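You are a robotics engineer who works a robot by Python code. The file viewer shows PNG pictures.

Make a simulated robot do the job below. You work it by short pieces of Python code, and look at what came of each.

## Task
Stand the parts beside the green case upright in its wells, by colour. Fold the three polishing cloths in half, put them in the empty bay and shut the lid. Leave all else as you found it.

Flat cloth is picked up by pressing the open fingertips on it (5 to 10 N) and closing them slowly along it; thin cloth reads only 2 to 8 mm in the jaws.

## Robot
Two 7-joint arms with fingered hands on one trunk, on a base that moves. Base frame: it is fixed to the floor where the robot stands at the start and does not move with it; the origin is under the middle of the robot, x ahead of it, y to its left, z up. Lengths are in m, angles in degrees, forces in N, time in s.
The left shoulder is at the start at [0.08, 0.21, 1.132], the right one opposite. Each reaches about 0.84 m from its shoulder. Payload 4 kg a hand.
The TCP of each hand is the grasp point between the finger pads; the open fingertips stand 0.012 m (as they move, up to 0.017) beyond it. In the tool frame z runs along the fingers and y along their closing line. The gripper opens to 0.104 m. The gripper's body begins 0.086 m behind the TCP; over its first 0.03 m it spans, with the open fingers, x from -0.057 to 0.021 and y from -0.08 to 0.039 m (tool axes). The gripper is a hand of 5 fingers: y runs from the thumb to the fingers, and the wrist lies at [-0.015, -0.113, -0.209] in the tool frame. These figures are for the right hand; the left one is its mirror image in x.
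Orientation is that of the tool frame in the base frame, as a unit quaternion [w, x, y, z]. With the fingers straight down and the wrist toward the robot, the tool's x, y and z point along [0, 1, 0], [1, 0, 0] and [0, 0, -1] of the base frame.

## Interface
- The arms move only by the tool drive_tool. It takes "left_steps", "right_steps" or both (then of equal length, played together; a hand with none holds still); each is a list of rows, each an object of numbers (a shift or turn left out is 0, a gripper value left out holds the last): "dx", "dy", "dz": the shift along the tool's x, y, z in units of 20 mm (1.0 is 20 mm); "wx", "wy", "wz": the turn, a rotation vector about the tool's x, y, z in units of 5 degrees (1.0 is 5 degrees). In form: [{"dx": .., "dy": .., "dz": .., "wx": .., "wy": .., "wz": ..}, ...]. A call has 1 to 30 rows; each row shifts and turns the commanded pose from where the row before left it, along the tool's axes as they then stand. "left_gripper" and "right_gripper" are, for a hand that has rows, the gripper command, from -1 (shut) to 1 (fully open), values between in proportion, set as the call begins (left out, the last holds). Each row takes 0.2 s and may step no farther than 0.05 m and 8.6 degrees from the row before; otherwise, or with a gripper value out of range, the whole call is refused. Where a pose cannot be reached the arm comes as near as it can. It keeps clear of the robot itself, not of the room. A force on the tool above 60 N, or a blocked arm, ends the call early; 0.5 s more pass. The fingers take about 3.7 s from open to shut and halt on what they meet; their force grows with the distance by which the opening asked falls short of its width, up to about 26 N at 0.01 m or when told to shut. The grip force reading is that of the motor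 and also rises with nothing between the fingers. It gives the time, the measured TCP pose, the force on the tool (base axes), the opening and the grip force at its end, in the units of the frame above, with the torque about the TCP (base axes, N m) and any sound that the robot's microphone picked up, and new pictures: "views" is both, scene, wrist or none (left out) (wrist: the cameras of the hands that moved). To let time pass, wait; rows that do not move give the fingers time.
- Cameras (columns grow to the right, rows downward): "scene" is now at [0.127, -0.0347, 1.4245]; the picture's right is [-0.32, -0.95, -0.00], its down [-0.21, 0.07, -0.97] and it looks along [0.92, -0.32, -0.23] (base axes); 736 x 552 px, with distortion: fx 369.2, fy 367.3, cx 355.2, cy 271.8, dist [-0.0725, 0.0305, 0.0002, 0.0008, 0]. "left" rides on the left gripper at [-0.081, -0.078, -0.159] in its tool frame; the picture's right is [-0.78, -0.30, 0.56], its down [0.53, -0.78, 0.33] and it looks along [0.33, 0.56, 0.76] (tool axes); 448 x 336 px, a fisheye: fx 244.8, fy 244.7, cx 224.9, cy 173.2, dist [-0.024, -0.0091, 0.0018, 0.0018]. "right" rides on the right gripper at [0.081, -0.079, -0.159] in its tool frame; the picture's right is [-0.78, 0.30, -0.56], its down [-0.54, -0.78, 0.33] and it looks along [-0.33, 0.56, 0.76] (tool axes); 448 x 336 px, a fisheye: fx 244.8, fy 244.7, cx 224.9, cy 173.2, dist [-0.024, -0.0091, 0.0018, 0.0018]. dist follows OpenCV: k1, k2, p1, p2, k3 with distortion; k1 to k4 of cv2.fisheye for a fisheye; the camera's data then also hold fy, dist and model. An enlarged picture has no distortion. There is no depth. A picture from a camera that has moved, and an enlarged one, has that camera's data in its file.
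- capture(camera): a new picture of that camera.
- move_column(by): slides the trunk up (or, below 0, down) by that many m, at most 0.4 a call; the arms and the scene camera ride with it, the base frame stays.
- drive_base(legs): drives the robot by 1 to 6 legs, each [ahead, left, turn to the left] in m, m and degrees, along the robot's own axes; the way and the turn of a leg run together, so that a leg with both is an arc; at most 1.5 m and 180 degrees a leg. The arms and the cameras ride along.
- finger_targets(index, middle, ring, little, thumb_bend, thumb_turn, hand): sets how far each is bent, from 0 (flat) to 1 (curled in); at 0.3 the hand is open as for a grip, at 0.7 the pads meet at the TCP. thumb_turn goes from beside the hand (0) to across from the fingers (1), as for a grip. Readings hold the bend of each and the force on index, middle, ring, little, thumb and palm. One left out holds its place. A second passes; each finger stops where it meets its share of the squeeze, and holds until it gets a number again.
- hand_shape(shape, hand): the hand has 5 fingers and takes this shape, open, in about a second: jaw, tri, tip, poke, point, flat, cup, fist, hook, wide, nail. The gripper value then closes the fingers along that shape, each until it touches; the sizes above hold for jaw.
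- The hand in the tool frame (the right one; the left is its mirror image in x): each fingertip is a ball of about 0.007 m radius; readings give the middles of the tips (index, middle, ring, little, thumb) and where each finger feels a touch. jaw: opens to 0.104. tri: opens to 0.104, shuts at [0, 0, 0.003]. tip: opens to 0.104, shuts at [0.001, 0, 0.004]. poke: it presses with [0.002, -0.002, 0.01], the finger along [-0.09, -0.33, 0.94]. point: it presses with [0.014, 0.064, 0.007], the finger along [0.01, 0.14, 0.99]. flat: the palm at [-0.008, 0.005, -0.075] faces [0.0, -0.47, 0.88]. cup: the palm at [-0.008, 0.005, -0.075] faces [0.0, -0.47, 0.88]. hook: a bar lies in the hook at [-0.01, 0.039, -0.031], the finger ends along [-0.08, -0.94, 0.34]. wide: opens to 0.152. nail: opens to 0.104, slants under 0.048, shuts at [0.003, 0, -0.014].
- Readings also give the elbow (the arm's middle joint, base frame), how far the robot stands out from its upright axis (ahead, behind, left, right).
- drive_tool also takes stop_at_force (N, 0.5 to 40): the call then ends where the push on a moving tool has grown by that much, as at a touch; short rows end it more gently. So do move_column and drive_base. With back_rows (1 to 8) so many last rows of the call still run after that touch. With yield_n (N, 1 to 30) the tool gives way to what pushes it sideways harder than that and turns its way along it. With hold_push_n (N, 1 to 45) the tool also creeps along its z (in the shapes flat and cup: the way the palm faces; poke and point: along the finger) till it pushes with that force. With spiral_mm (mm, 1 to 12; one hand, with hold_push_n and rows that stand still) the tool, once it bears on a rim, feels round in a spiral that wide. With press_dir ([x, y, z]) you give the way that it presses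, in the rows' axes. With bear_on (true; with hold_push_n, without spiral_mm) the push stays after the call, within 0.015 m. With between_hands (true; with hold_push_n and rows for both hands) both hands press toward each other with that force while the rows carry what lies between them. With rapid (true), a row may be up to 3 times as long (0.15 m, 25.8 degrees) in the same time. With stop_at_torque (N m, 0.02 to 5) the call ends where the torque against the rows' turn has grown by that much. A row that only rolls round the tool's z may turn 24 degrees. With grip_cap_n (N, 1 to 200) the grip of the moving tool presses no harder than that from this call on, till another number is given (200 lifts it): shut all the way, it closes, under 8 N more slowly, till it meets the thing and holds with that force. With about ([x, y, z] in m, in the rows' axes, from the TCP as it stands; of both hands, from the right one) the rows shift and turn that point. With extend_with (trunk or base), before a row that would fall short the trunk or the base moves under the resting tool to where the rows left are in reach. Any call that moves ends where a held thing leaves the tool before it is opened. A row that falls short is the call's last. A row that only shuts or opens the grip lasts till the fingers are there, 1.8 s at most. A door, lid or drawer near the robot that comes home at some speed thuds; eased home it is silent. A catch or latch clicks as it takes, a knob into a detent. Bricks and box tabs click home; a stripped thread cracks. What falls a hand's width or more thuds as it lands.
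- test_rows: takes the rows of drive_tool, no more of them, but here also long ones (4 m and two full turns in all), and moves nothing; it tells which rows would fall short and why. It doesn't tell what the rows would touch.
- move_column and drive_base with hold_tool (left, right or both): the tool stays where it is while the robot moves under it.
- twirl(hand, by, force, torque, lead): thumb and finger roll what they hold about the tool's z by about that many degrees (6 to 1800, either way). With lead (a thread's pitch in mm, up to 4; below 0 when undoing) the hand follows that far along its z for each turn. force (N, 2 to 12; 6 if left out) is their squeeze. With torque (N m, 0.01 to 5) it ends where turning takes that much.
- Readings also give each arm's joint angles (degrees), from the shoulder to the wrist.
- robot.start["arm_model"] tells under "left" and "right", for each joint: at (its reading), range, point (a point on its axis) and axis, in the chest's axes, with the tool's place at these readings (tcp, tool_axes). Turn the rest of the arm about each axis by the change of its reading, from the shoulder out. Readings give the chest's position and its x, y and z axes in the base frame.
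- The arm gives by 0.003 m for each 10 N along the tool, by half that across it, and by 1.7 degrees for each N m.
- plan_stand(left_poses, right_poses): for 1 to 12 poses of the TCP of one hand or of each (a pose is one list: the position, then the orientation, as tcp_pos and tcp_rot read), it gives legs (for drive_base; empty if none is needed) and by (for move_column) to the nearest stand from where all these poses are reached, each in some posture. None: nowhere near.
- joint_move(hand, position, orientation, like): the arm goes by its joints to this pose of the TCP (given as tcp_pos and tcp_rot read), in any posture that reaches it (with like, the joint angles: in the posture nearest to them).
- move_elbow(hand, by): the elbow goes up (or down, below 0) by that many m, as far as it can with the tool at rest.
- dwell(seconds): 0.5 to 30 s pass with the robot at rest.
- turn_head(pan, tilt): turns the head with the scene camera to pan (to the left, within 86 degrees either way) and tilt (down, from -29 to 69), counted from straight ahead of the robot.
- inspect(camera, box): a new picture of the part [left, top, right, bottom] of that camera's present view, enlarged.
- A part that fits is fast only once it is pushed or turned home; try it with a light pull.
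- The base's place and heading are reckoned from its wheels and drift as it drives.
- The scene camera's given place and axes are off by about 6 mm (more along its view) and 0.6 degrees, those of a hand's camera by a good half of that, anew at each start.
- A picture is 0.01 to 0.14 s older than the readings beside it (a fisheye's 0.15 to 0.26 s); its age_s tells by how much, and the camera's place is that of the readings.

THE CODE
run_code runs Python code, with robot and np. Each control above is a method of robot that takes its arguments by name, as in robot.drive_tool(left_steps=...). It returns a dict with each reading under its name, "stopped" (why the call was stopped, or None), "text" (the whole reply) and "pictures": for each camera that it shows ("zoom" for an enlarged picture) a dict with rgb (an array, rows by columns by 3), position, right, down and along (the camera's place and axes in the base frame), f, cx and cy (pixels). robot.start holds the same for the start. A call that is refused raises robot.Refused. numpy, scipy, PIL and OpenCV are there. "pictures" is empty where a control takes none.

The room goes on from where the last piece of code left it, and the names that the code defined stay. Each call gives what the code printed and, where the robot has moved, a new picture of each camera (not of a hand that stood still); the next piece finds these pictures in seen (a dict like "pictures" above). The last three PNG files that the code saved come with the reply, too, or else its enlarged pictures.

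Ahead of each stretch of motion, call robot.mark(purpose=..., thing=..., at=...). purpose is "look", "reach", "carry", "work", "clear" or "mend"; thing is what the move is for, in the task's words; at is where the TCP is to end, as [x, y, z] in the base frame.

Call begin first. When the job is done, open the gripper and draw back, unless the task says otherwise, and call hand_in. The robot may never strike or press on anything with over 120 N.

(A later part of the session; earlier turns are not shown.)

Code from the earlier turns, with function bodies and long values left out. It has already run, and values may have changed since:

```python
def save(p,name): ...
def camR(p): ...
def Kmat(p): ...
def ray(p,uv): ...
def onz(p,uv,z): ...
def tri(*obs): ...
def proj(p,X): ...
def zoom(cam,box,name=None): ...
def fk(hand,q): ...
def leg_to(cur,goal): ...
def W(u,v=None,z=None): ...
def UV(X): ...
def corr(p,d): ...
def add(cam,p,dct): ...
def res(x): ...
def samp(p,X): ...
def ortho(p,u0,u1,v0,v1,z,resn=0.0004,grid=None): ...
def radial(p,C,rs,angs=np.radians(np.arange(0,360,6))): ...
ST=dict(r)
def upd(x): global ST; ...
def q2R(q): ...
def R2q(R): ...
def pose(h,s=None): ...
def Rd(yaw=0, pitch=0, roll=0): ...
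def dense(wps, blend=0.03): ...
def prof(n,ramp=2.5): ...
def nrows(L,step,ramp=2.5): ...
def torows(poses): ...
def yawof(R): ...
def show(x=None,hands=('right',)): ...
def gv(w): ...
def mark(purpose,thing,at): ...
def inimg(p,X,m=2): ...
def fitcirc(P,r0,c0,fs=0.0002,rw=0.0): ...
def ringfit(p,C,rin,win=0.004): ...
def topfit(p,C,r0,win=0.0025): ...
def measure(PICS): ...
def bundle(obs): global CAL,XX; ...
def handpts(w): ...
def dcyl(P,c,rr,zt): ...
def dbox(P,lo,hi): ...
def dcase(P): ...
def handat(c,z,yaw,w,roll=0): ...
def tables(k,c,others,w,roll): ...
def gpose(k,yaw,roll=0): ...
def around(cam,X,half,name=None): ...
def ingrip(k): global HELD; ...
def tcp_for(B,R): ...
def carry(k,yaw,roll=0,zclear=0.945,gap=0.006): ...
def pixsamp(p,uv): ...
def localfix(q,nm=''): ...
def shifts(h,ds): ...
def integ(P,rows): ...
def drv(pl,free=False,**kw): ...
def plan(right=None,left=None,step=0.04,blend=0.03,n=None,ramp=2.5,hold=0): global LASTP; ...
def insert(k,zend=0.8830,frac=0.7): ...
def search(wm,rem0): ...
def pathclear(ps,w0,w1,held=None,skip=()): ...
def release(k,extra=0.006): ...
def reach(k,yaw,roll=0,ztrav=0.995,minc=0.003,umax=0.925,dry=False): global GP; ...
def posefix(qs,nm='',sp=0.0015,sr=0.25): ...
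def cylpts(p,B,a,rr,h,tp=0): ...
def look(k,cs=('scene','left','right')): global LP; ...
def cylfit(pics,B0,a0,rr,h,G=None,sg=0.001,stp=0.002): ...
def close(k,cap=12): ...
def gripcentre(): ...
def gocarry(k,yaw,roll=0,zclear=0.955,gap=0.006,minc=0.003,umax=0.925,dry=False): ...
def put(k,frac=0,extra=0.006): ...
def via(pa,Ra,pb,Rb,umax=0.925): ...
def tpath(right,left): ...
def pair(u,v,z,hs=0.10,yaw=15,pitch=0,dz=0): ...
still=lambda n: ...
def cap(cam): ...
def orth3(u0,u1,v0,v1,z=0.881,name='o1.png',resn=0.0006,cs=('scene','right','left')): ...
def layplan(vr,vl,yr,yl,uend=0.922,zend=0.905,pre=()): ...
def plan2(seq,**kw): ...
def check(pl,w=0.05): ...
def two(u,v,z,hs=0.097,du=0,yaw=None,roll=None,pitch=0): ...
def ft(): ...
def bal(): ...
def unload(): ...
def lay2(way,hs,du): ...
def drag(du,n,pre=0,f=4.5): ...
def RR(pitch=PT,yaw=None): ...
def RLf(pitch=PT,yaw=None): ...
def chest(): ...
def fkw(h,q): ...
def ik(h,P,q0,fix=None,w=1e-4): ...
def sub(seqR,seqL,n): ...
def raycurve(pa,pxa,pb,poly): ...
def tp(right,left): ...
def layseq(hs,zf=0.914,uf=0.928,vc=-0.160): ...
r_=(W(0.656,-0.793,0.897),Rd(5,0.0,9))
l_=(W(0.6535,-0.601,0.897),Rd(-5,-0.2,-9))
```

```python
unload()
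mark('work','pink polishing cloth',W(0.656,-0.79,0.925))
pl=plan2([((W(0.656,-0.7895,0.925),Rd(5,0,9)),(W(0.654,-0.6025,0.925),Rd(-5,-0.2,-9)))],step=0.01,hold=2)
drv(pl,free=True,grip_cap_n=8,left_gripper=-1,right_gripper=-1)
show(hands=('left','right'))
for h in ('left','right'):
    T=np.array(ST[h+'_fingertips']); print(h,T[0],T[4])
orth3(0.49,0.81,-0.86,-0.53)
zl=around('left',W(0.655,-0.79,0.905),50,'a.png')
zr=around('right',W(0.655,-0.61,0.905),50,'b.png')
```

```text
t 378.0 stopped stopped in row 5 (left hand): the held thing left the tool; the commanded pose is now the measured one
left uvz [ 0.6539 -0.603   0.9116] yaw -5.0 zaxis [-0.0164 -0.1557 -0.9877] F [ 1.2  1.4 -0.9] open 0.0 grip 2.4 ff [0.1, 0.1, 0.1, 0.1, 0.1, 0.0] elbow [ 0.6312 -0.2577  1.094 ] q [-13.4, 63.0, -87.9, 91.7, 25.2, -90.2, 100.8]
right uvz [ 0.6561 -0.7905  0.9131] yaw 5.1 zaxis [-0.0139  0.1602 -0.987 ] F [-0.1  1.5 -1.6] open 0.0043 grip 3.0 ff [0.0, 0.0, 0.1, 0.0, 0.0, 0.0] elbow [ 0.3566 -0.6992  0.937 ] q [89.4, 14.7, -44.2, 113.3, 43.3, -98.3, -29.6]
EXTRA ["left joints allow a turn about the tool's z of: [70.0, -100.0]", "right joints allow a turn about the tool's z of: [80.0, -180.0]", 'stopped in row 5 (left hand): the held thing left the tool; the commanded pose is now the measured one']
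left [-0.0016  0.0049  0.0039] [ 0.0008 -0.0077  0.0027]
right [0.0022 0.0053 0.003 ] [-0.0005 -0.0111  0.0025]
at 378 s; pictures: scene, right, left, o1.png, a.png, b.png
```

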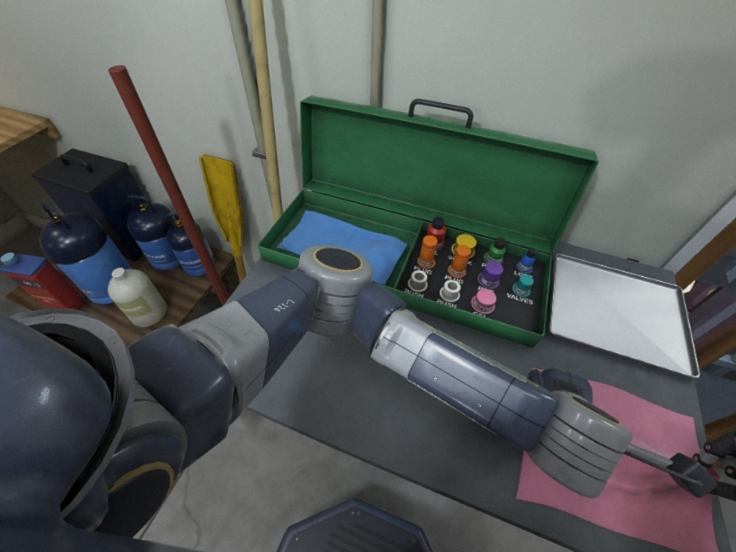

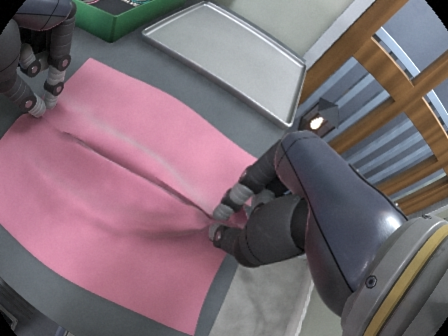

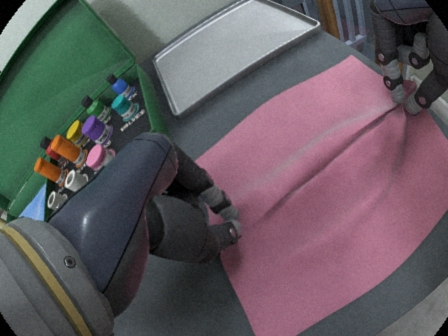

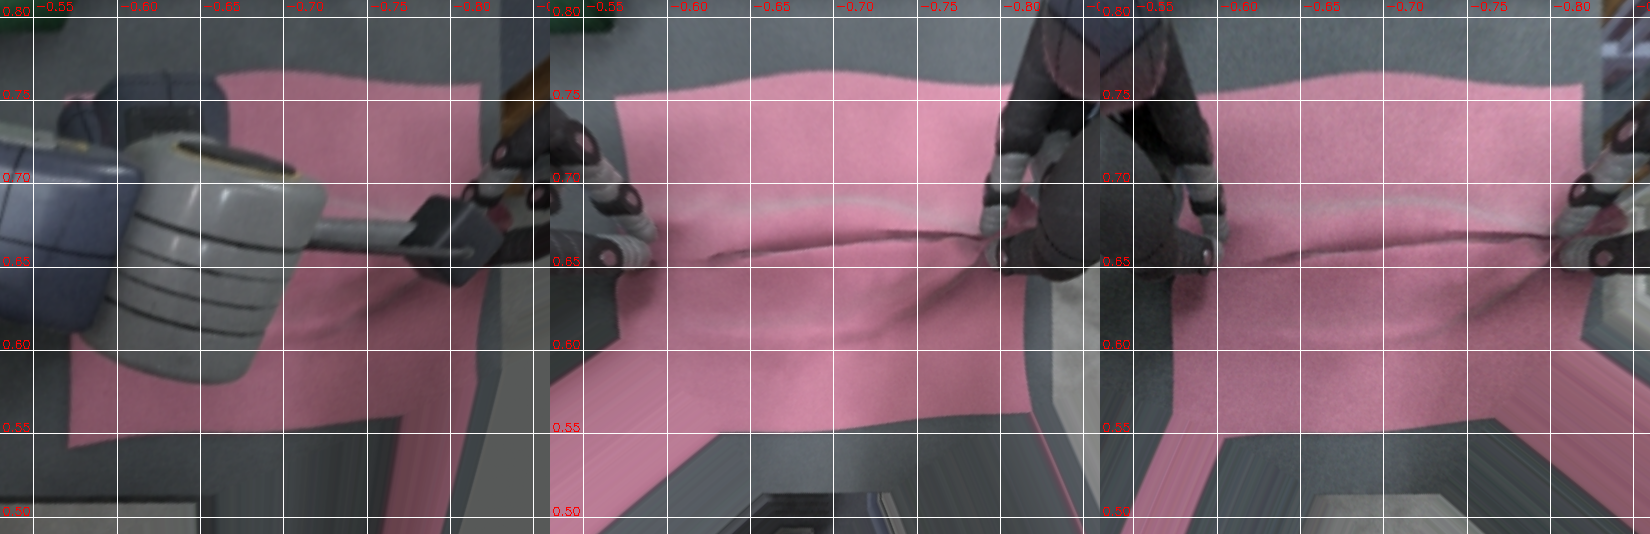

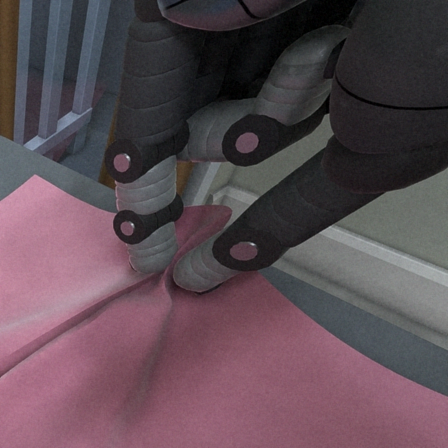

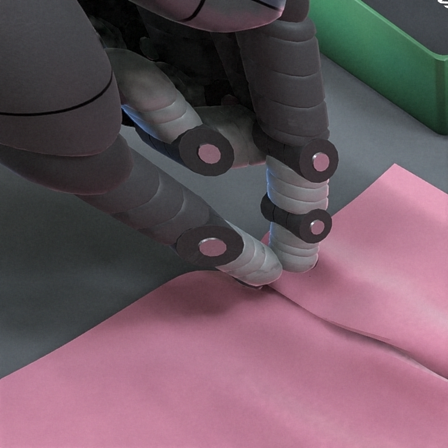

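```python
CMD={h:pose(h) for h in ('left','right')}
mark('mend','pink polishing cloth',W(0.652,-0.601,0.92))
drv(plan(left=[(W(0.652,-0.601,0.92),Rd(-5,-0.2,-9))],n=3,hold=2),free=True,left_gripper=gv(0.04),grip_cap_n=12)
show(hands=('left','right'))
orth3(0.49,0.81,-0.86,-0.53,cs=('right','left'))
zl=around('left',W(0.655,-0.61,0.89),60,'a.png')
zr=around('right',W(0.655,-0.60,0.895),40,'b.png')
```

```text
left meas-cmd mm [-0.2  0.2  0.4] deg [-0.04 -0.01 -0.  ]
t 379.3 stopped None
left uvz [ 0.6518 -0.6008  0.9204] yaw -5.0 zaxis [-0.0164 -0.1557 -0.9877] F [ 2.4  1.3 -0.4] open 0.0387 grip 0.1 ff [0.1, 0.0, 0.0, 0.0, 0.0, 0.0] elbow [ 0.6331 -0.257   1.096 ] q [-13.3, 63.5, -87.1, 93.0, 25.8, -91.6, 100.5]
right uvz [ 0.6562 -0.7903  0.9128] yaw 5.1 zaxis [-0.0139  0.1602 -0.987 ] F [-0.4  1.6 -1.5] open 0.0043 grip 3.5 ff [0.0, 0.1, 0.1, 0.1, 0.1, 0.0] elbow [ 0.3566 -0.6992  0.937 ] q [89.5, 14.7, -44.2, 113.3, 43.3, -98.3, -29.6]
EXTRA ['left_mean force: [2.61, 0.36, -0.36]', 'right_mean force: [0.21, 1.52, -1.58]', "left joints allow a turn about the tool's z of: [70.0, -100.0]"]
at 379 s; pictures: scene, left, o1.png, a.png, b.png
```

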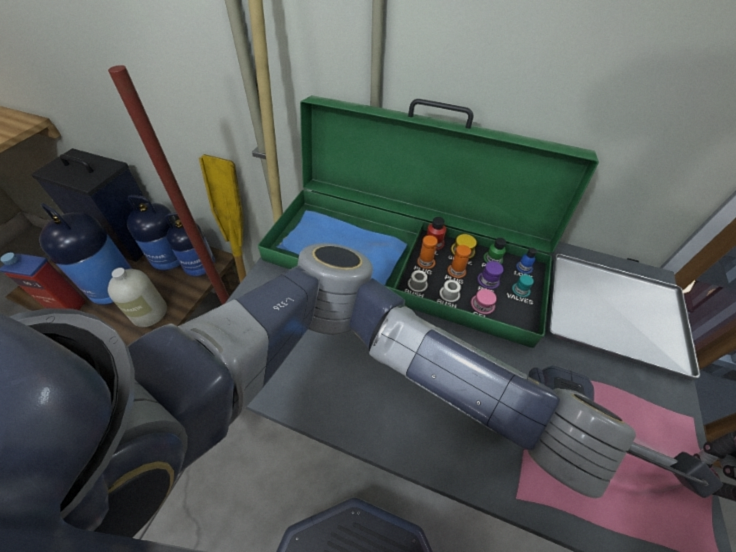

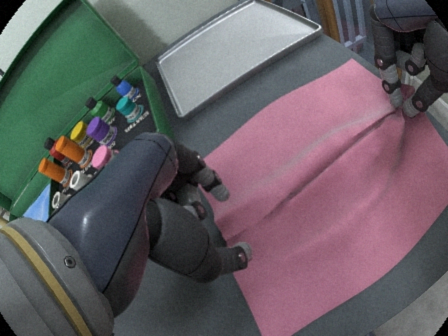

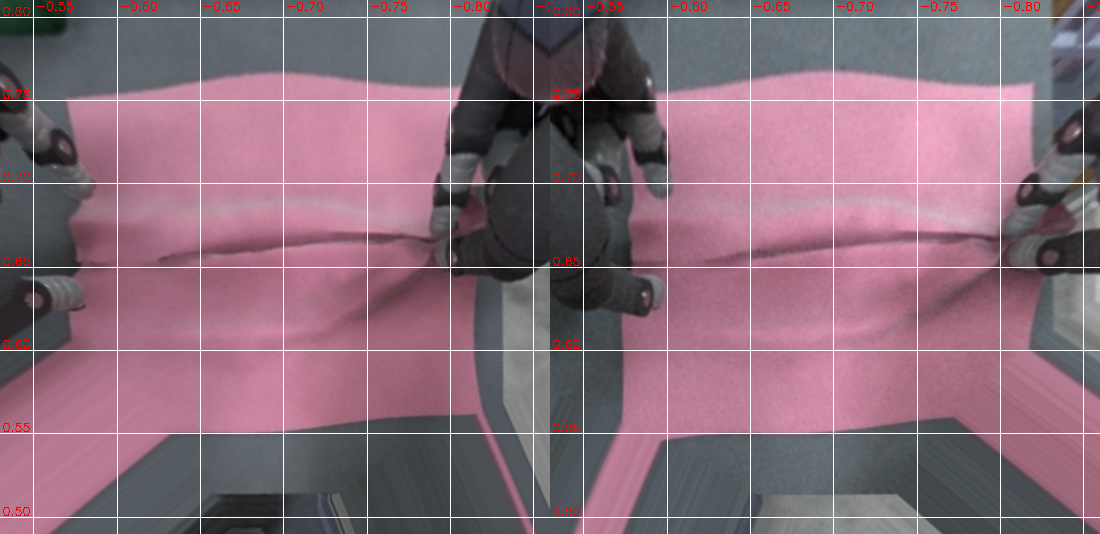

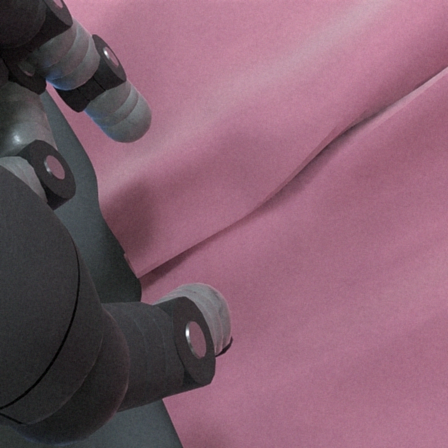

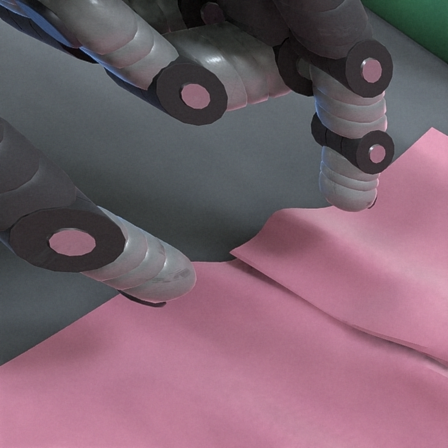

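```python
Rl=Rd(-5,-0.2,-9)
mark('mend','pink polishing cloth',W(0.657,-0.602,0.892))
drv(plan(left=[(W(0.657,-0.602,0.912),Rl)],n=2,hold=1),free=False,left_gripper=gv(0.056),grip_cap_n=20)
drv(plan(left=[(W(0.657,-0.602,0.898),Rl)],n=3,hold=1),free=True)
F0=ft()
L0=lambda n:{'left_steps':[{'dx':0.0}]*n}
drv(L0(8),hold_push_n=8)
bal()
p,R=pose('left'); T=np.array(ST['left_fingertips']); print('index',UV(p+R@T[0]),'thumb',UV(p+R@T[4]))
zr=around('right',W(0.655,-0.60,0.895),45,'a.png')
```

```text
left meas-cmd mm [ 0.   0.2 -0.2] deg [-0.04 -0.01 -0.06]
right dF [0.2 0.1 0.1] dM [-0.01  0.05 -0.02] centre of pressure y -0.530 [0.0, 0.0, 0.0, 0.1, 0.0, 0.0] z 0.9128
left dF [0.9 2.4 6.5] dM [-0.14  0.25 -0.08] centre of pressure y -0.037 [0.1, 0.0, 0.0, 0.0, 0.0, 0.0] z 0.8924
index [ 0.6919 -0.607   0.8891] thumb [ 0.621  -0.6006  0.8894]
at 383 s; pictures: scene, left, a.png
```

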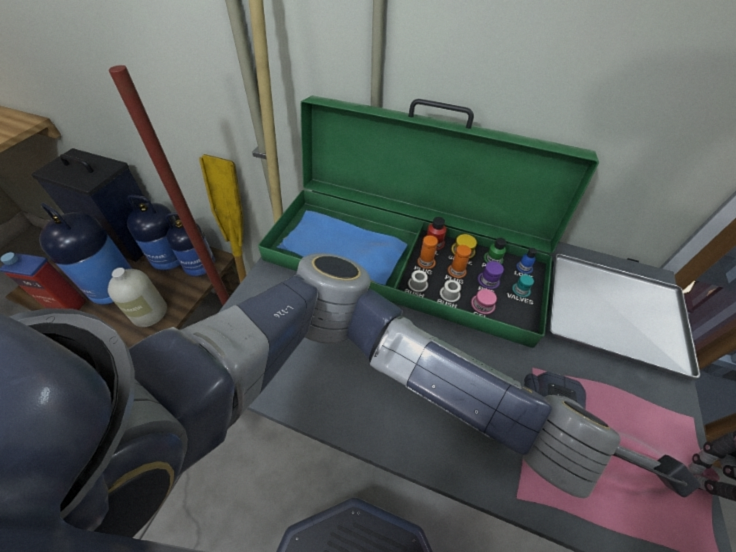

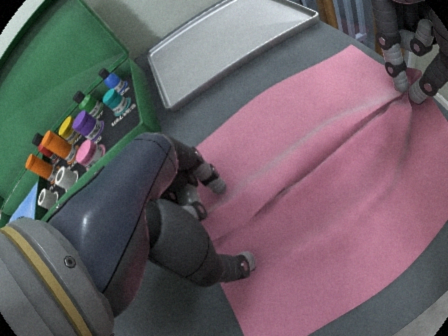

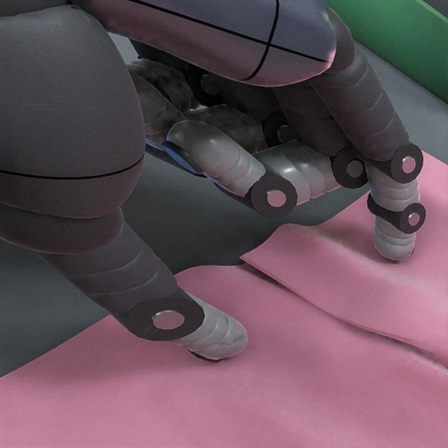

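```python
drv({'left_steps':[{'wx':0.06},{'wx':0.06},{'dx':0.0},{'dx':0.0}]},hold_push_n=9)
drv(L0(3),hold_push_n=9,left_gripper=gv(0.097))
show(hands=('left',))
p,R=pose('left'); T=np.array(ST['left_fingertips']); print('index',UV(p+R@T[0]),'thumb',UV(p+R@T[4]))
orth3(0.49,0.81,-0.86,-0.53)
zr=around('right',W(0.655,-0.60,0.895),55,'a.png')
```

```text
t 386.5 stopped None
left uvz [ 0.6577 -0.6046  0.8913] yaw -4.9 zaxis [-0.0202 -0.1577 -0.9873] F [0.4 1.6 9.7] open 0.0911 grip 1.1 ff [0.8, 0.1, 0.0, 0.0, 0.0, 0.0] elbow [ 0.6251 -0.2556  1.082 ] q [-13.3, 60.4, -88.5, 89.1, 22.9, -87.4, 100.2]
EXTRA ['left_mean force: [0.19, 2.01, 11.05]', 'left_touch: [[0.0006, 0.0508, 0.0109], -, -, -, -]', 'right_mean force: [1.04, 0.94, -1.03]', "left joints allow a turn about the tool's z of: [70.0, -110.0]"]
index [ 0.7083 -0.6106  0.8857] thumb [ 0.6087 -0.6018  0.8881]
at 387 s; pictures: scene, left, o1.png, a.png
```

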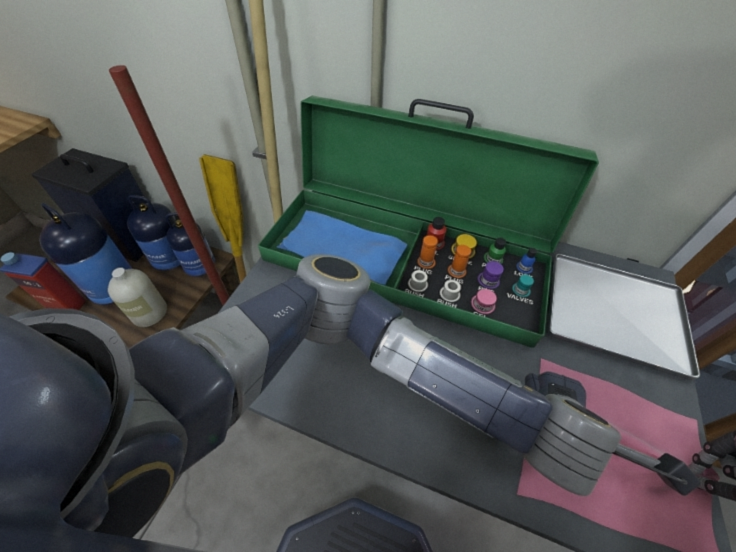

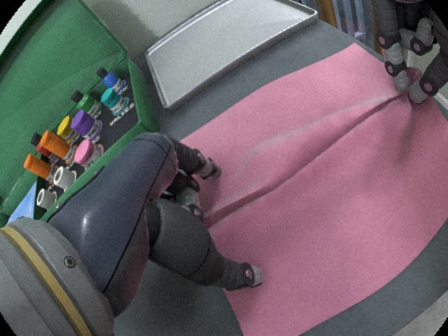

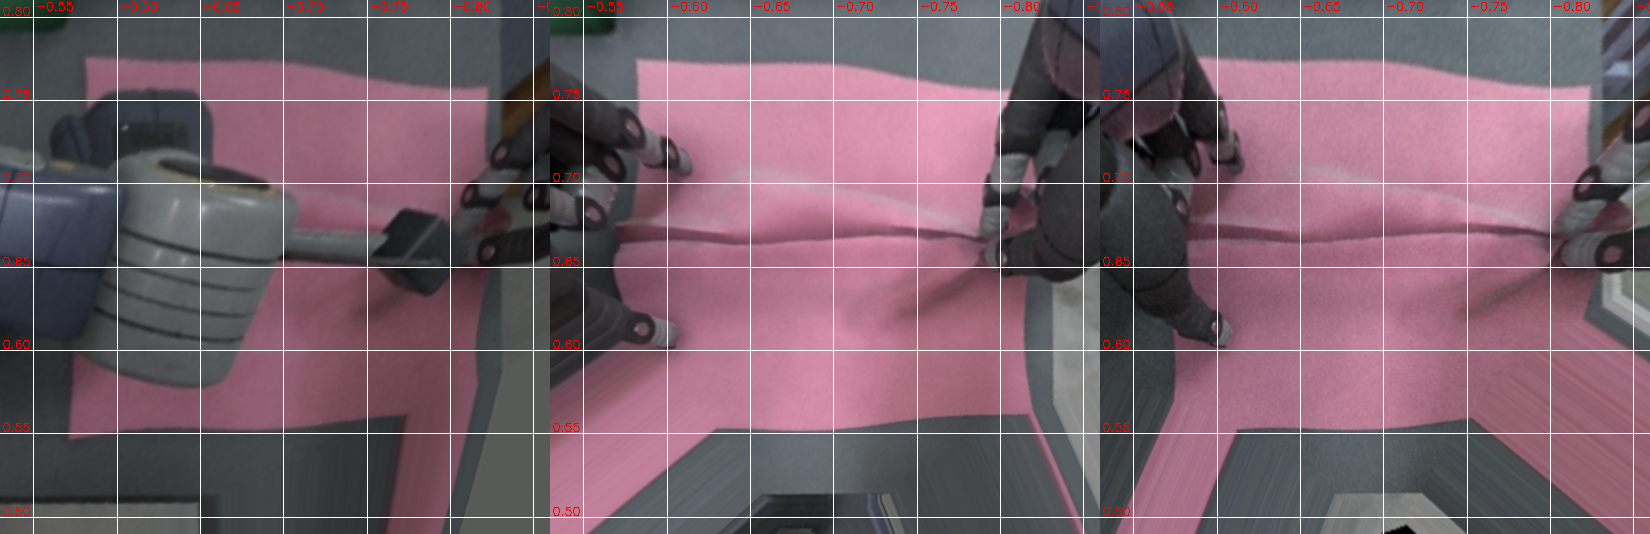

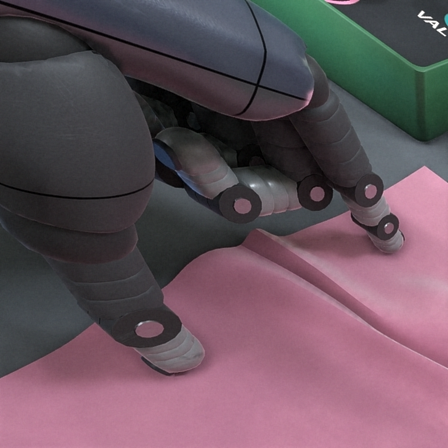

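```python
p,R=pose('left'); CMD['left']=(p-[0,0,0.004],R)
mark('reach','pink polishing cloth',W(0.6625,-0.604,0.892))
drv(plan(left=[(W(0.660,-0.604,0.914),Rl)],n=3),free=False)
drv(L0(2),free=True,left_gripper=gv(0.038))
zr=around('right',W(0.66,-0.60,0.895),45,'b.png')
drv(plan(left=[(W(0.6625,-0.604,0.897),Rl)],n=3,hold=1),free=True)
F0=ft()
drv(L0(8),hold_push_n=9)
bal()
p,R=pose('left'); T=np.array(ST['left_fingertips']); print('index',UV(p+R@T[0]),'thumb',UV(p+R@T[4]))
zr=around('right',W(0.66,-0.60,0.895),45,'a.png')
orth3(0.49,0.81,-0.86,-0.53)
```

```text
left meas-cmd mm [-0.7  0.7 -1. ] deg [0.43 0.14 0.22]
left meas-cmd mm [-0.5  0.8 -0.4] deg [0.43 0.14 0.22]
right dF [0.  0.  0.1] dM [ 0.02  0.02 -0.04] centre of pressure y -0.174 [0.0, 0.0, 0.0, 0.0, 0.0, 0.0] z 0.9129
left dF [-3.1  2.4  8.4] dM [ 0.15 -0.17 -0.01] centre of pressure y 0.023 [0.1, 0.0, 0.0, 0.1, 0.1, 0.0] z 0.8929
index [ 0.6881 -0.6071  0.8884] thumb [ 0.6365 -0.6028  0.8899]
at 393 s; pictures: scene, left, b.png, a.png, o1.png
```

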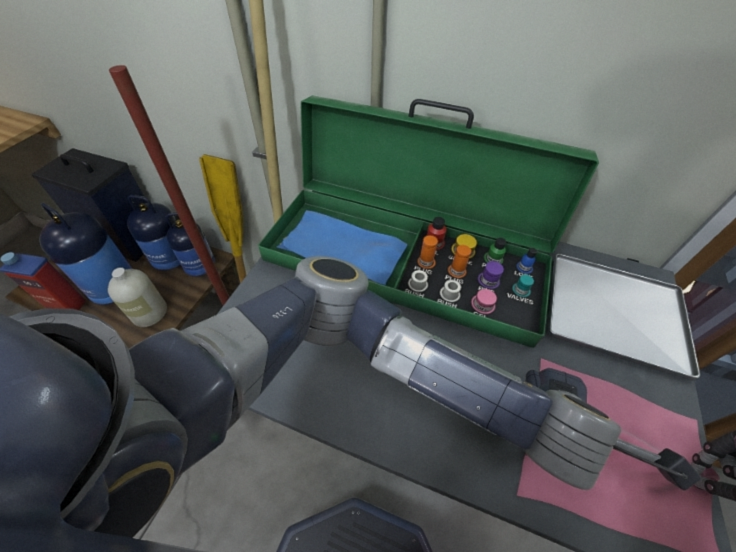

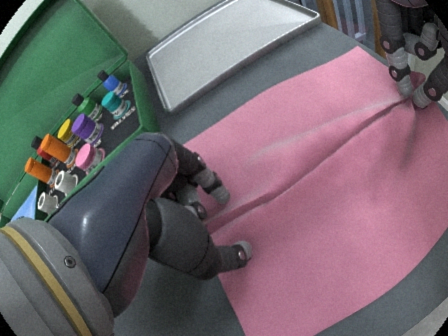

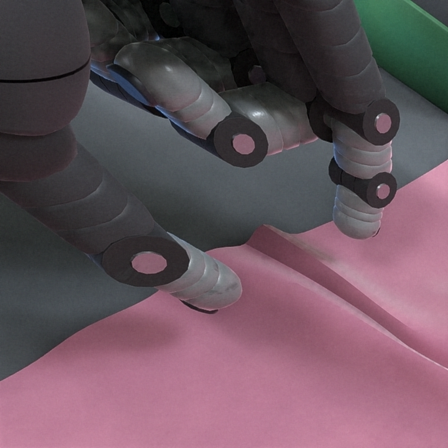

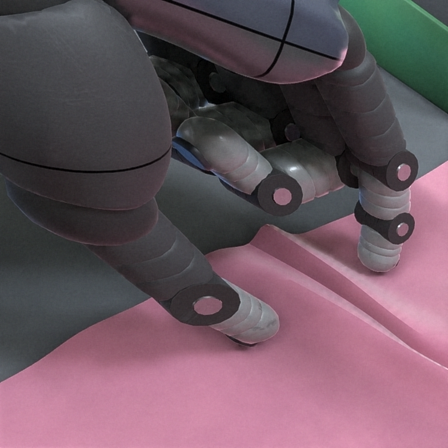

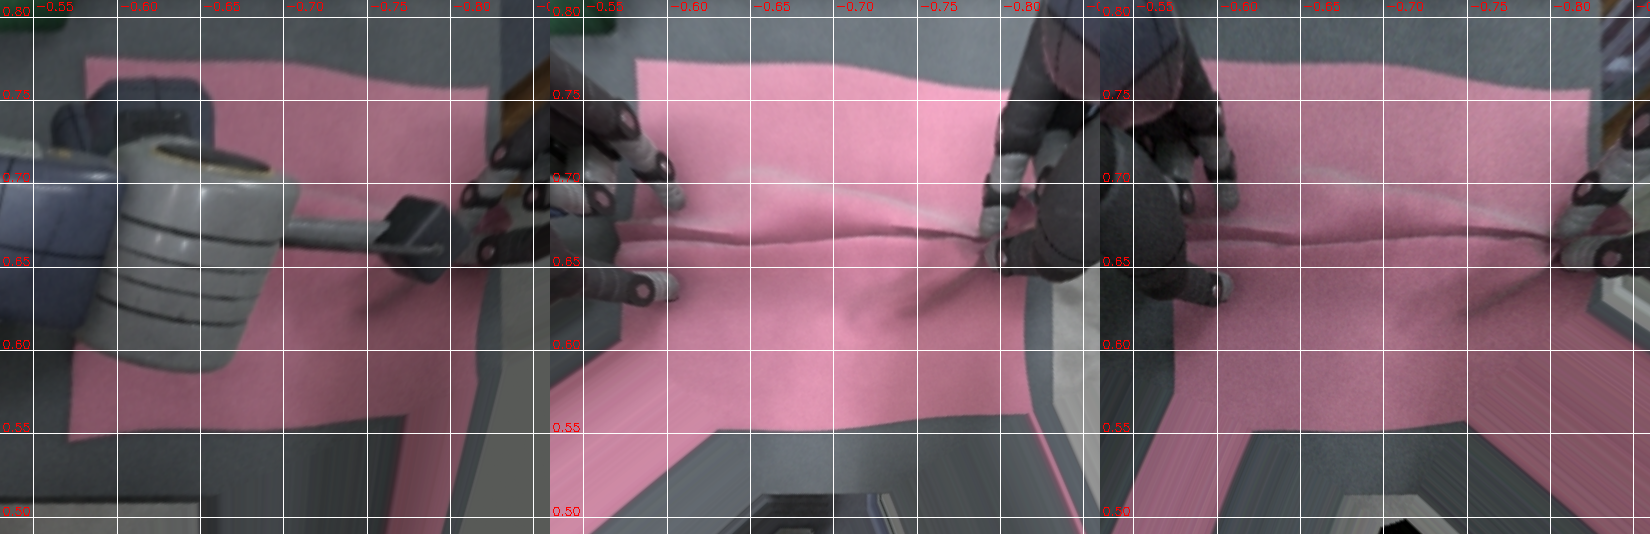

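```python
mark('work','pink polishing cloth',W(0.6625,-0.604,0.891))
drv(L0(4),hold_push_n=8,left_gripper=-1,grip_cap_n=18)
show(hands=('left','right'))
p,R=pose('left'); T=np.array(ST['left_fingertips']); print('index',UV(p+R@T[0]),'thumb',UV(p+R@T[4]),T[0],T[4])
zr=around('right',W(0.66,-0.60,0.895),35,'a.png')
zl=around('left',W(0.66,-0.605,0.895),40,'b.png')
orth3(0.49,0.81,-0.86,-0.53)
```

```text
t 396.3 stopped None
left uvz [ 0.6646 -0.6054  0.8922] yaw -5.2 zaxis [-0.012  -0.1593 -0.9872] F [ 2.2 -1.1  7.8] open 0.0071 grip 17.9 ff [0.2, 0.1, 0.0, 0.0, 0.0, 0.1] elbow [ 0.6235 -0.2541  1.079 ] q [-13.0, 59.7, -87.5, 88.6, 21.7, -86.9, 98.7]
right uvz [ 0.6561 -0.7903  0.9128] yaw 5.1 zaxis [-0.0139  0.1602 -0.987 ] F [ 0.6  1.9 -1. ] open 0.0043 grip 3.2 ff [0.1, 0.1, 0.1, 0.0, 0.0, 0.0] elbow [ 0.3566 -0.6992  0.937 ] q [89.5, 14.7, -44.2, 113.2, 43.3, -98.2, -29.6]
EXTRA ['left_mean force: [1.83, -1.66, 7.35]', 'right_mean force: [1.14, 1.62, -0.97]', "left joints allow a turn about the tool's z of: [70.0, -110.0]"]
index [ 0.6823 -0.6079  0.8884] thumb [ 0.6684 -0.6077  0.8907] [-0.0003  0.0178  0.0039] [-0.0017  0.004   0.0018]
at 396 s; pictures: scene, left, a.png, b.png, o1.png
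```

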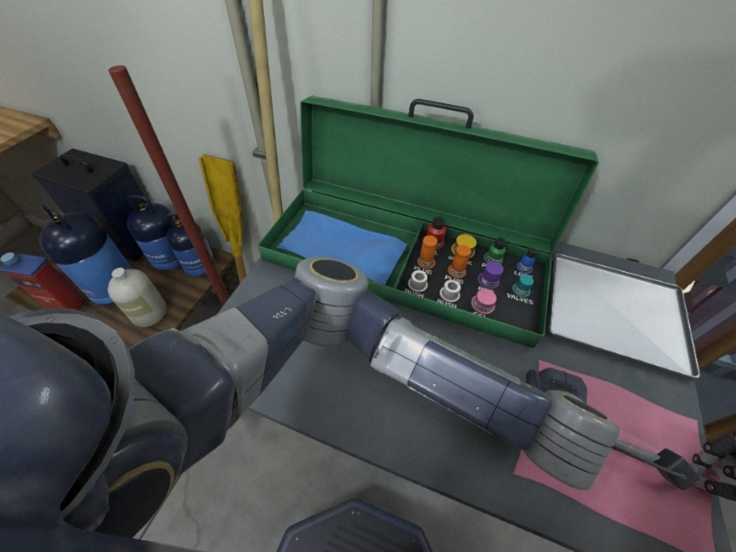

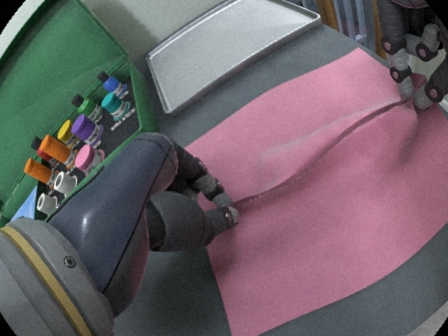

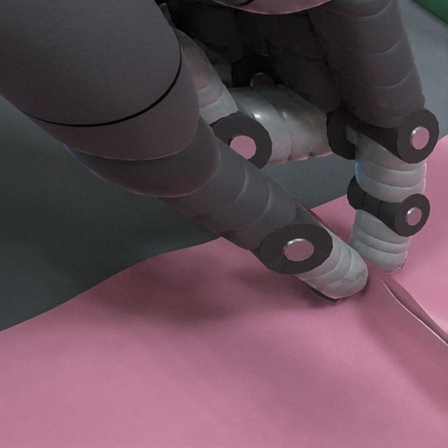

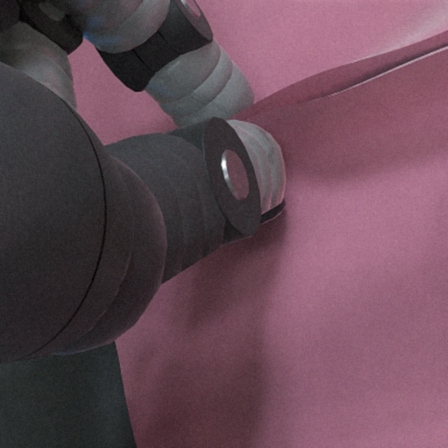

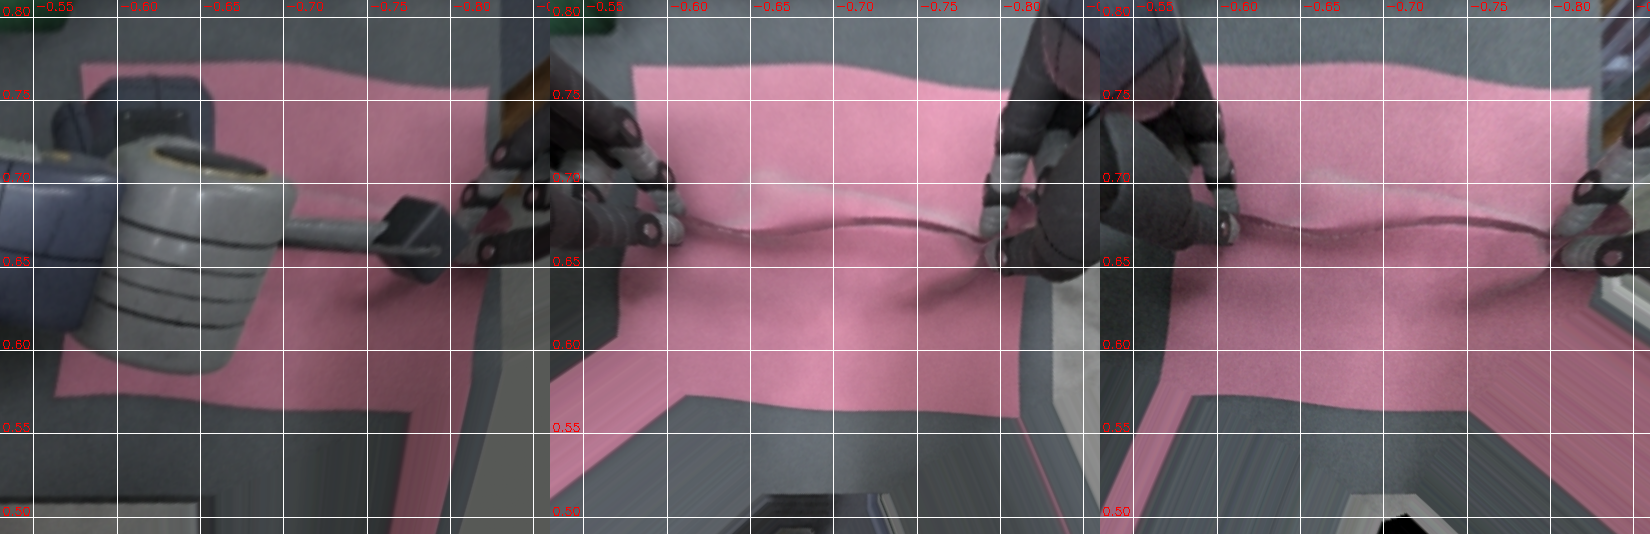

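```python
p,R=pose('left'); CMD['left']=(p-[0,0,0.0035],R)
mark('work','pink polishing cloth',W(0.66,-0.785,1.02))
drv(plan(left=[(W(0.666,-0.607,0.913),Rl)],n=4),free=False,grip_cap_n=12)
print(ST['stopped'],ST['left_opening'],ST['left_fingertips'][0],ST['left_fingertips'][4])
if not ST['stopped']:
    seq=[two(0.662,-0.698,0.95,hs=0.0915,du=0.005,yaw=5,roll=9,pitch=-0.2),two(0.668,-0.685,1.02,hs=0.092,du=0.002,yaw=5,roll=9,pitch=-0.2)]
    pl=plan2(seq,step=0.015,hold=3)
    if check(pl,0.02): drv(pl,free=True)
show(hands=('left','right'))
for h in ('left','right'):
    T=np.array(ST[h+'_fingertips']); print(h,T[0],T[4])
zl=around('left',W(0.665,-0.70,0.95),110,'a.png')
zr=around('right',W(0.665,-0.67,0.95),110,'b.png')
zs=around('scene',W(0.665,-0.685,0.95),85,'c.png')
```

```text
None 0.0056 [-0.0007, 0.0172, 0.0031] [-0.001, 0.0025, 0.0018]
13 every row is in reach cam gap 0.087 (0.228, 'case', 0)
left meas-cmd mm [-1.2 -0.2 -1.5] deg [ 0.58  0.52 -0.05]
right meas-cmd mm [-0.3  0.8  0. ] deg [-0.2   0.25 -0.11]
t 400.2 stopped None
left uvz [ 0.6688 -0.5932  1.0185] yaw -5.0 zaxis [-0.0263 -0.1457 -0.989 ] F [ 2.3  0.9 -0.9] open 0.0059 grip 12.6 ff [0.0, 0.1, 0.0, 0.1, 0.1, 0.0] elbow [ 0.6481 -0.2633  1.135 ] q [-13.6, 72.5, -74.4, 95.7, 35.2, -101.7, 92.3]
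right uvz [ 0.6657 -0.7762  1.02  ] yaw 5.1 zaxis [-0.0139  0.1602 -0.987 ] F [ 0.4  0.9 -1.1] open 0.0043 grip 3.7 ff [0.0, 0.1, 0.0, 0.0, 0.0, 0.0] elbow [ 0.3804 -0.8055  0.981 ] q [81.9, 37.0, -41.7, 119.1, 58.6, -106.3, -4.1]
EXTRA ['left_mean force: [2.5, 0.09, -0.73]', 'right_mean force: [0.59, 0.76, -1.09]', "left joints allow a turn about the tool's z of: [230.0, -100.0]", "right joints allow a turn about the tool's z of: [140.0, -190.0]"]
left [-0.0008  0.0162  0.0041] [-0.001   0.0025  0.0018]
right [0.0022 0.0053 0.003 ] [-0.0005 -0.0111  0.0025]
at 401 s; pictures: scene, right, left, a.png, b.png, c.png
```

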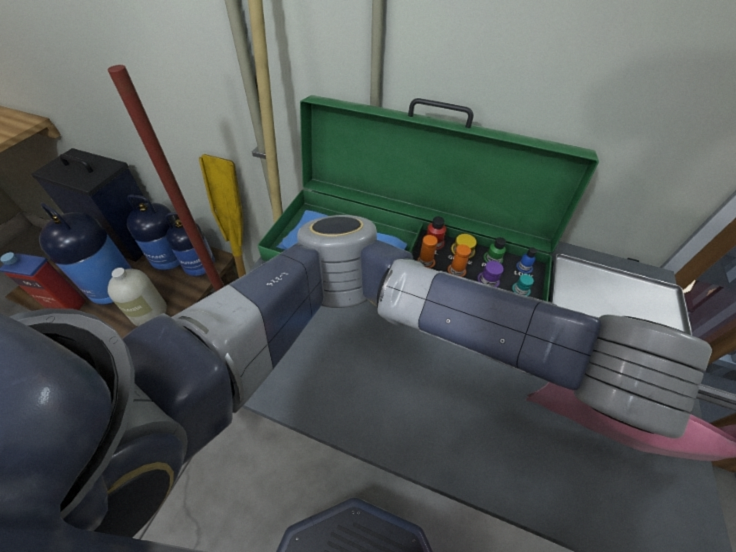

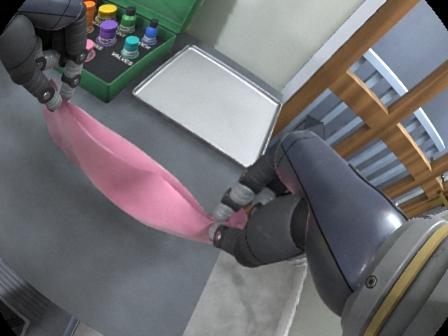

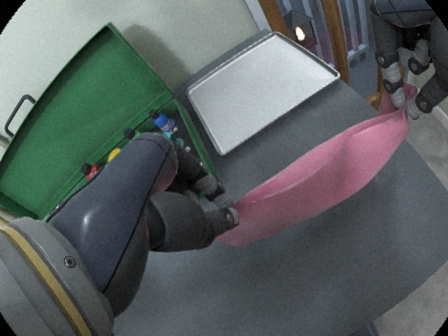

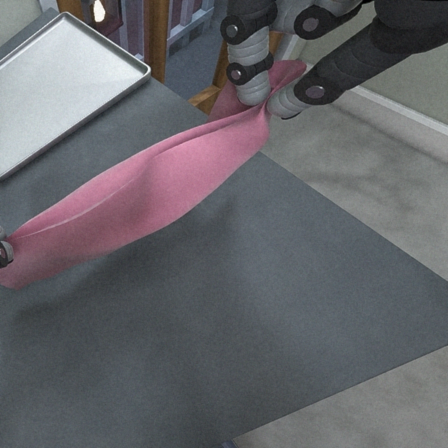

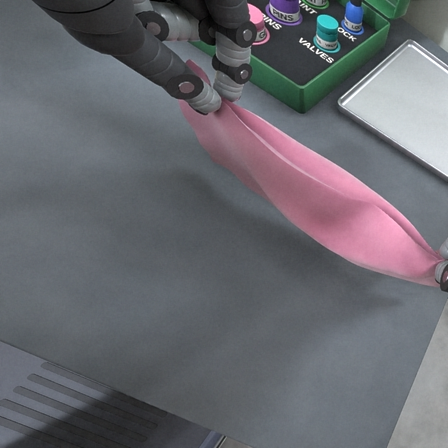

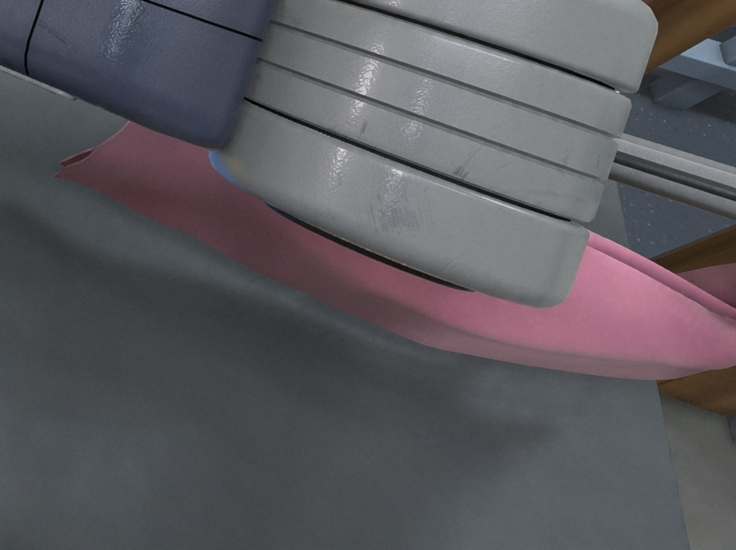

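```python
zl2=around('left',W(0.675,-0.79,0.97),45,'a.png')
zr2=around('right',W(0.675,-0.79,0.97),60,'b.png')
def layseq2(hs,du,zf,uf,vc=-0.160):
    return [two(0.675,-0.45,1.04,hs=hs,du=0.0,yaw=5,roll=9),two(0.685,-0.24,1.04,hs=hs,du=du,yaw=8,roll=7),two(0.72,vc,1.03,hs=hs,du=du,yaw=10,roll=6),two(0.79,vc,1.010,hs=hs,du=du,yaw=10,roll=6),two(0.895,vc,0.966,hs=hs,du=du,yaw=10,roll=6),two(uf,vc,zf,hs=hs,du=du,yaw=10,roll=6)]
seq=layseq2(0.0925,-0.008,0.921,0.922)
pl=plan2(seq,step=0.03,hold=1,blend=0.04)
print(len(pl['right_steps']))
if len(pl['right_steps'])<=30: check(pl,0.02)
```

```text
30
30 every row is in reach cam gap 0.087 (0.0163, 'red', 28)
at 401 s; pictures: scene, a.png, b.png
```

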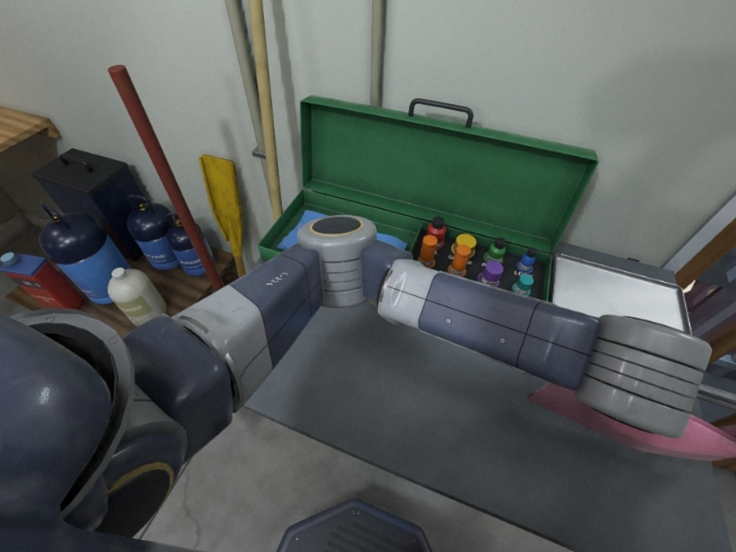

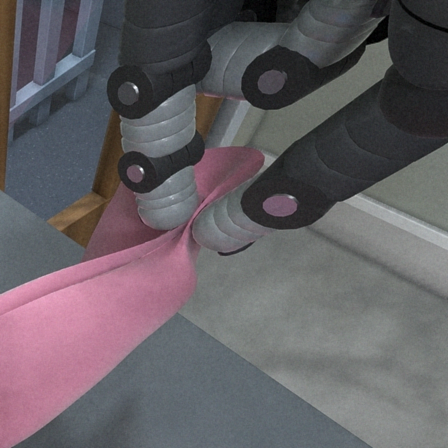

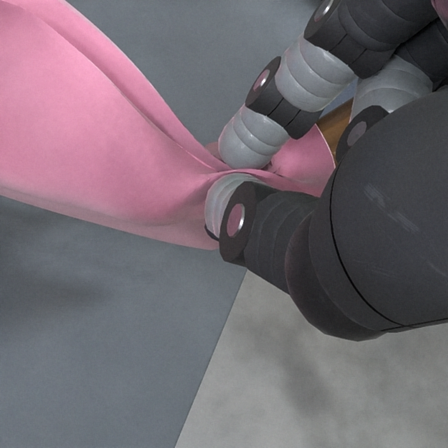

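```python
X,r=tri((zl2,(87,255)),(zr2,(208,147))); print('bottom?',UV(X),r)
for z in (0.90,0.92,0.94,0.96): print(z,'L',UV(onz(zl2,(87,255),z)),'L2',UV(onz(zl2,(120,195),z)),'R',UV(onz(zr2,(208,147),z)),'R2',UV(onz(zr2,(318,125),z)),'nearhem',UV(onz(zr2,(215,248),z)),UV(onz(zl2,(195,280),z)))
zl3=around('left',W(0.69,-0.79,0.94),25,'a.png')
```

```text
bottom? [ 0.6924 -0.7771  0.9665] [0.0034, 0.0034]
0.9 L [ 0.7282 -0.8179  0.9   ] L2 [ 0.7485 -0.8548  0.9   ] R [ 0.7196 -0.7915  0.9   ] R2 [ 0.7551 -0.8305  0.9   ] nearhem [ 0.6861 -0.8109  0.9   ] [ 0.6852 -0.838   0.9   ]
0.92 L [ 0.7186 -0.8058  0.92  ] L2 [ 0.7375 -0.8402  0.92  ] R [ 0.7103 -0.7871  0.92  ] R2 [ 0.7433 -0.8234  0.92  ] nearhem [ 0.6791 -0.8052  0.92  ] [ 0.6786 -0.8246  0.92  ]
0.94 L [ 0.7089 -0.7938  0.94  ] L2 [ 0.7264 -0.8256  0.94  ] R [ 0.701  -0.7827  0.94  ] R2 [ 0.7315 -0.8163  0.94  ] nearhem [ 0.672  -0.7995  0.94  ] [ 0.6719 -0.8112  0.94  ]
0.96 L [ 0.6993 -0.7818  0.96  ] L2 [ 0.7154 -0.811   0.96  ] R [ 0.6916 -0.7784  0.96  ] R2 [ 0.7197 -0.8093  0.96  ] nearhem [ 0.665  -0.7938  0.96  ] [ 0.6653 -0.7978  0.96  ]
at 401 s; pictures: a.png
```

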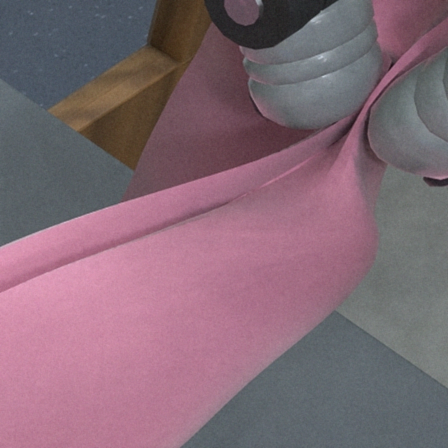

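```python
hs=0.0925; du=-0.006
seq=[two(0.675,-0.45,1.04,hs=hs,du=-0.002,yaw=5,roll=9),two(0.685,-0.25,1.035,hs=hs,du=du,yaw=7,roll=8),two(0.72,-0.18,1.02,hs=hs,du=du,yaw=8,roll=7),two(0.79,-0.172,1.003,hs=hs,du=du,yaw=9,roll=6),two(0.89,-0.162,0.966,hs=hs,du=du,yaw=10,roll=6),two(0.923,-0.155,0.921,hs=hs,du=du,yaw=10,roll=6)]
pl=plan2(seq,step=0.03,hold=1,blend=0.04)
print(len(pl['right_steps']))
if check(pl,0.02):
    mark('carry','pink polishing cloth',seq[-1][0][0])
    drv(pl,free=True)
    show(hands=('left','right'))
    orth3(0.76,1.01,-0.34,0.02,z=0.905)
    zs=around('scene',W(0.88,-0.16,0.90),60,'c.png')
```

```text
29
29 every row is in reach cam gap 0.085 (0.0202, 'case', 27)
left meas-cmd mm [-1.6 -0.3 -1.5] deg [ 0.21 -0.1   0.03]
right meas-cmd mm [ 0.4 -1.2 -2.4] deg [-0.15 -0.13  0.15]
t 407.5 stopped None
left uvz [ 0.9154 -0.0628  0.9195] yaw -10.1 zaxis [-0.0221 -0.104  -0.9943] F [ 1.1 -0.7  0.8] open 0.0059 grip 12.1 ff [0.0, 0.0, 0.0, 0.0, 0.0, 0.0] elbow [0.5095 0.0066 1.089 ] q [53.2, 63.1, -66.1, 60.7, 67.6, -60.1, -11.1]
right uvz [ 0.9294 -0.2487  0.9186] yaw 9.8 zaxis [-0.0153  0.1012 -0.9948] F [-0.9  1.5 -0.5] open 0.0 grip 3.8 ff [0.0, 0.1, 0.1, 0.1, 0.0, 0.1] elbow [ 0.6365 -0.5441  1.1301] q [-22.3, 72.0, -62.7, 30.3, 35.0, -56.1, 49.0]
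EXTRA ["left joints allow a turn about the tool's z of: [50.0, -120.0]", "right joints allow a turn about the tool's z of: [20.0, -50.0]"]
at 408 s; pictures: scene, right, left, o1.png, c.png
```

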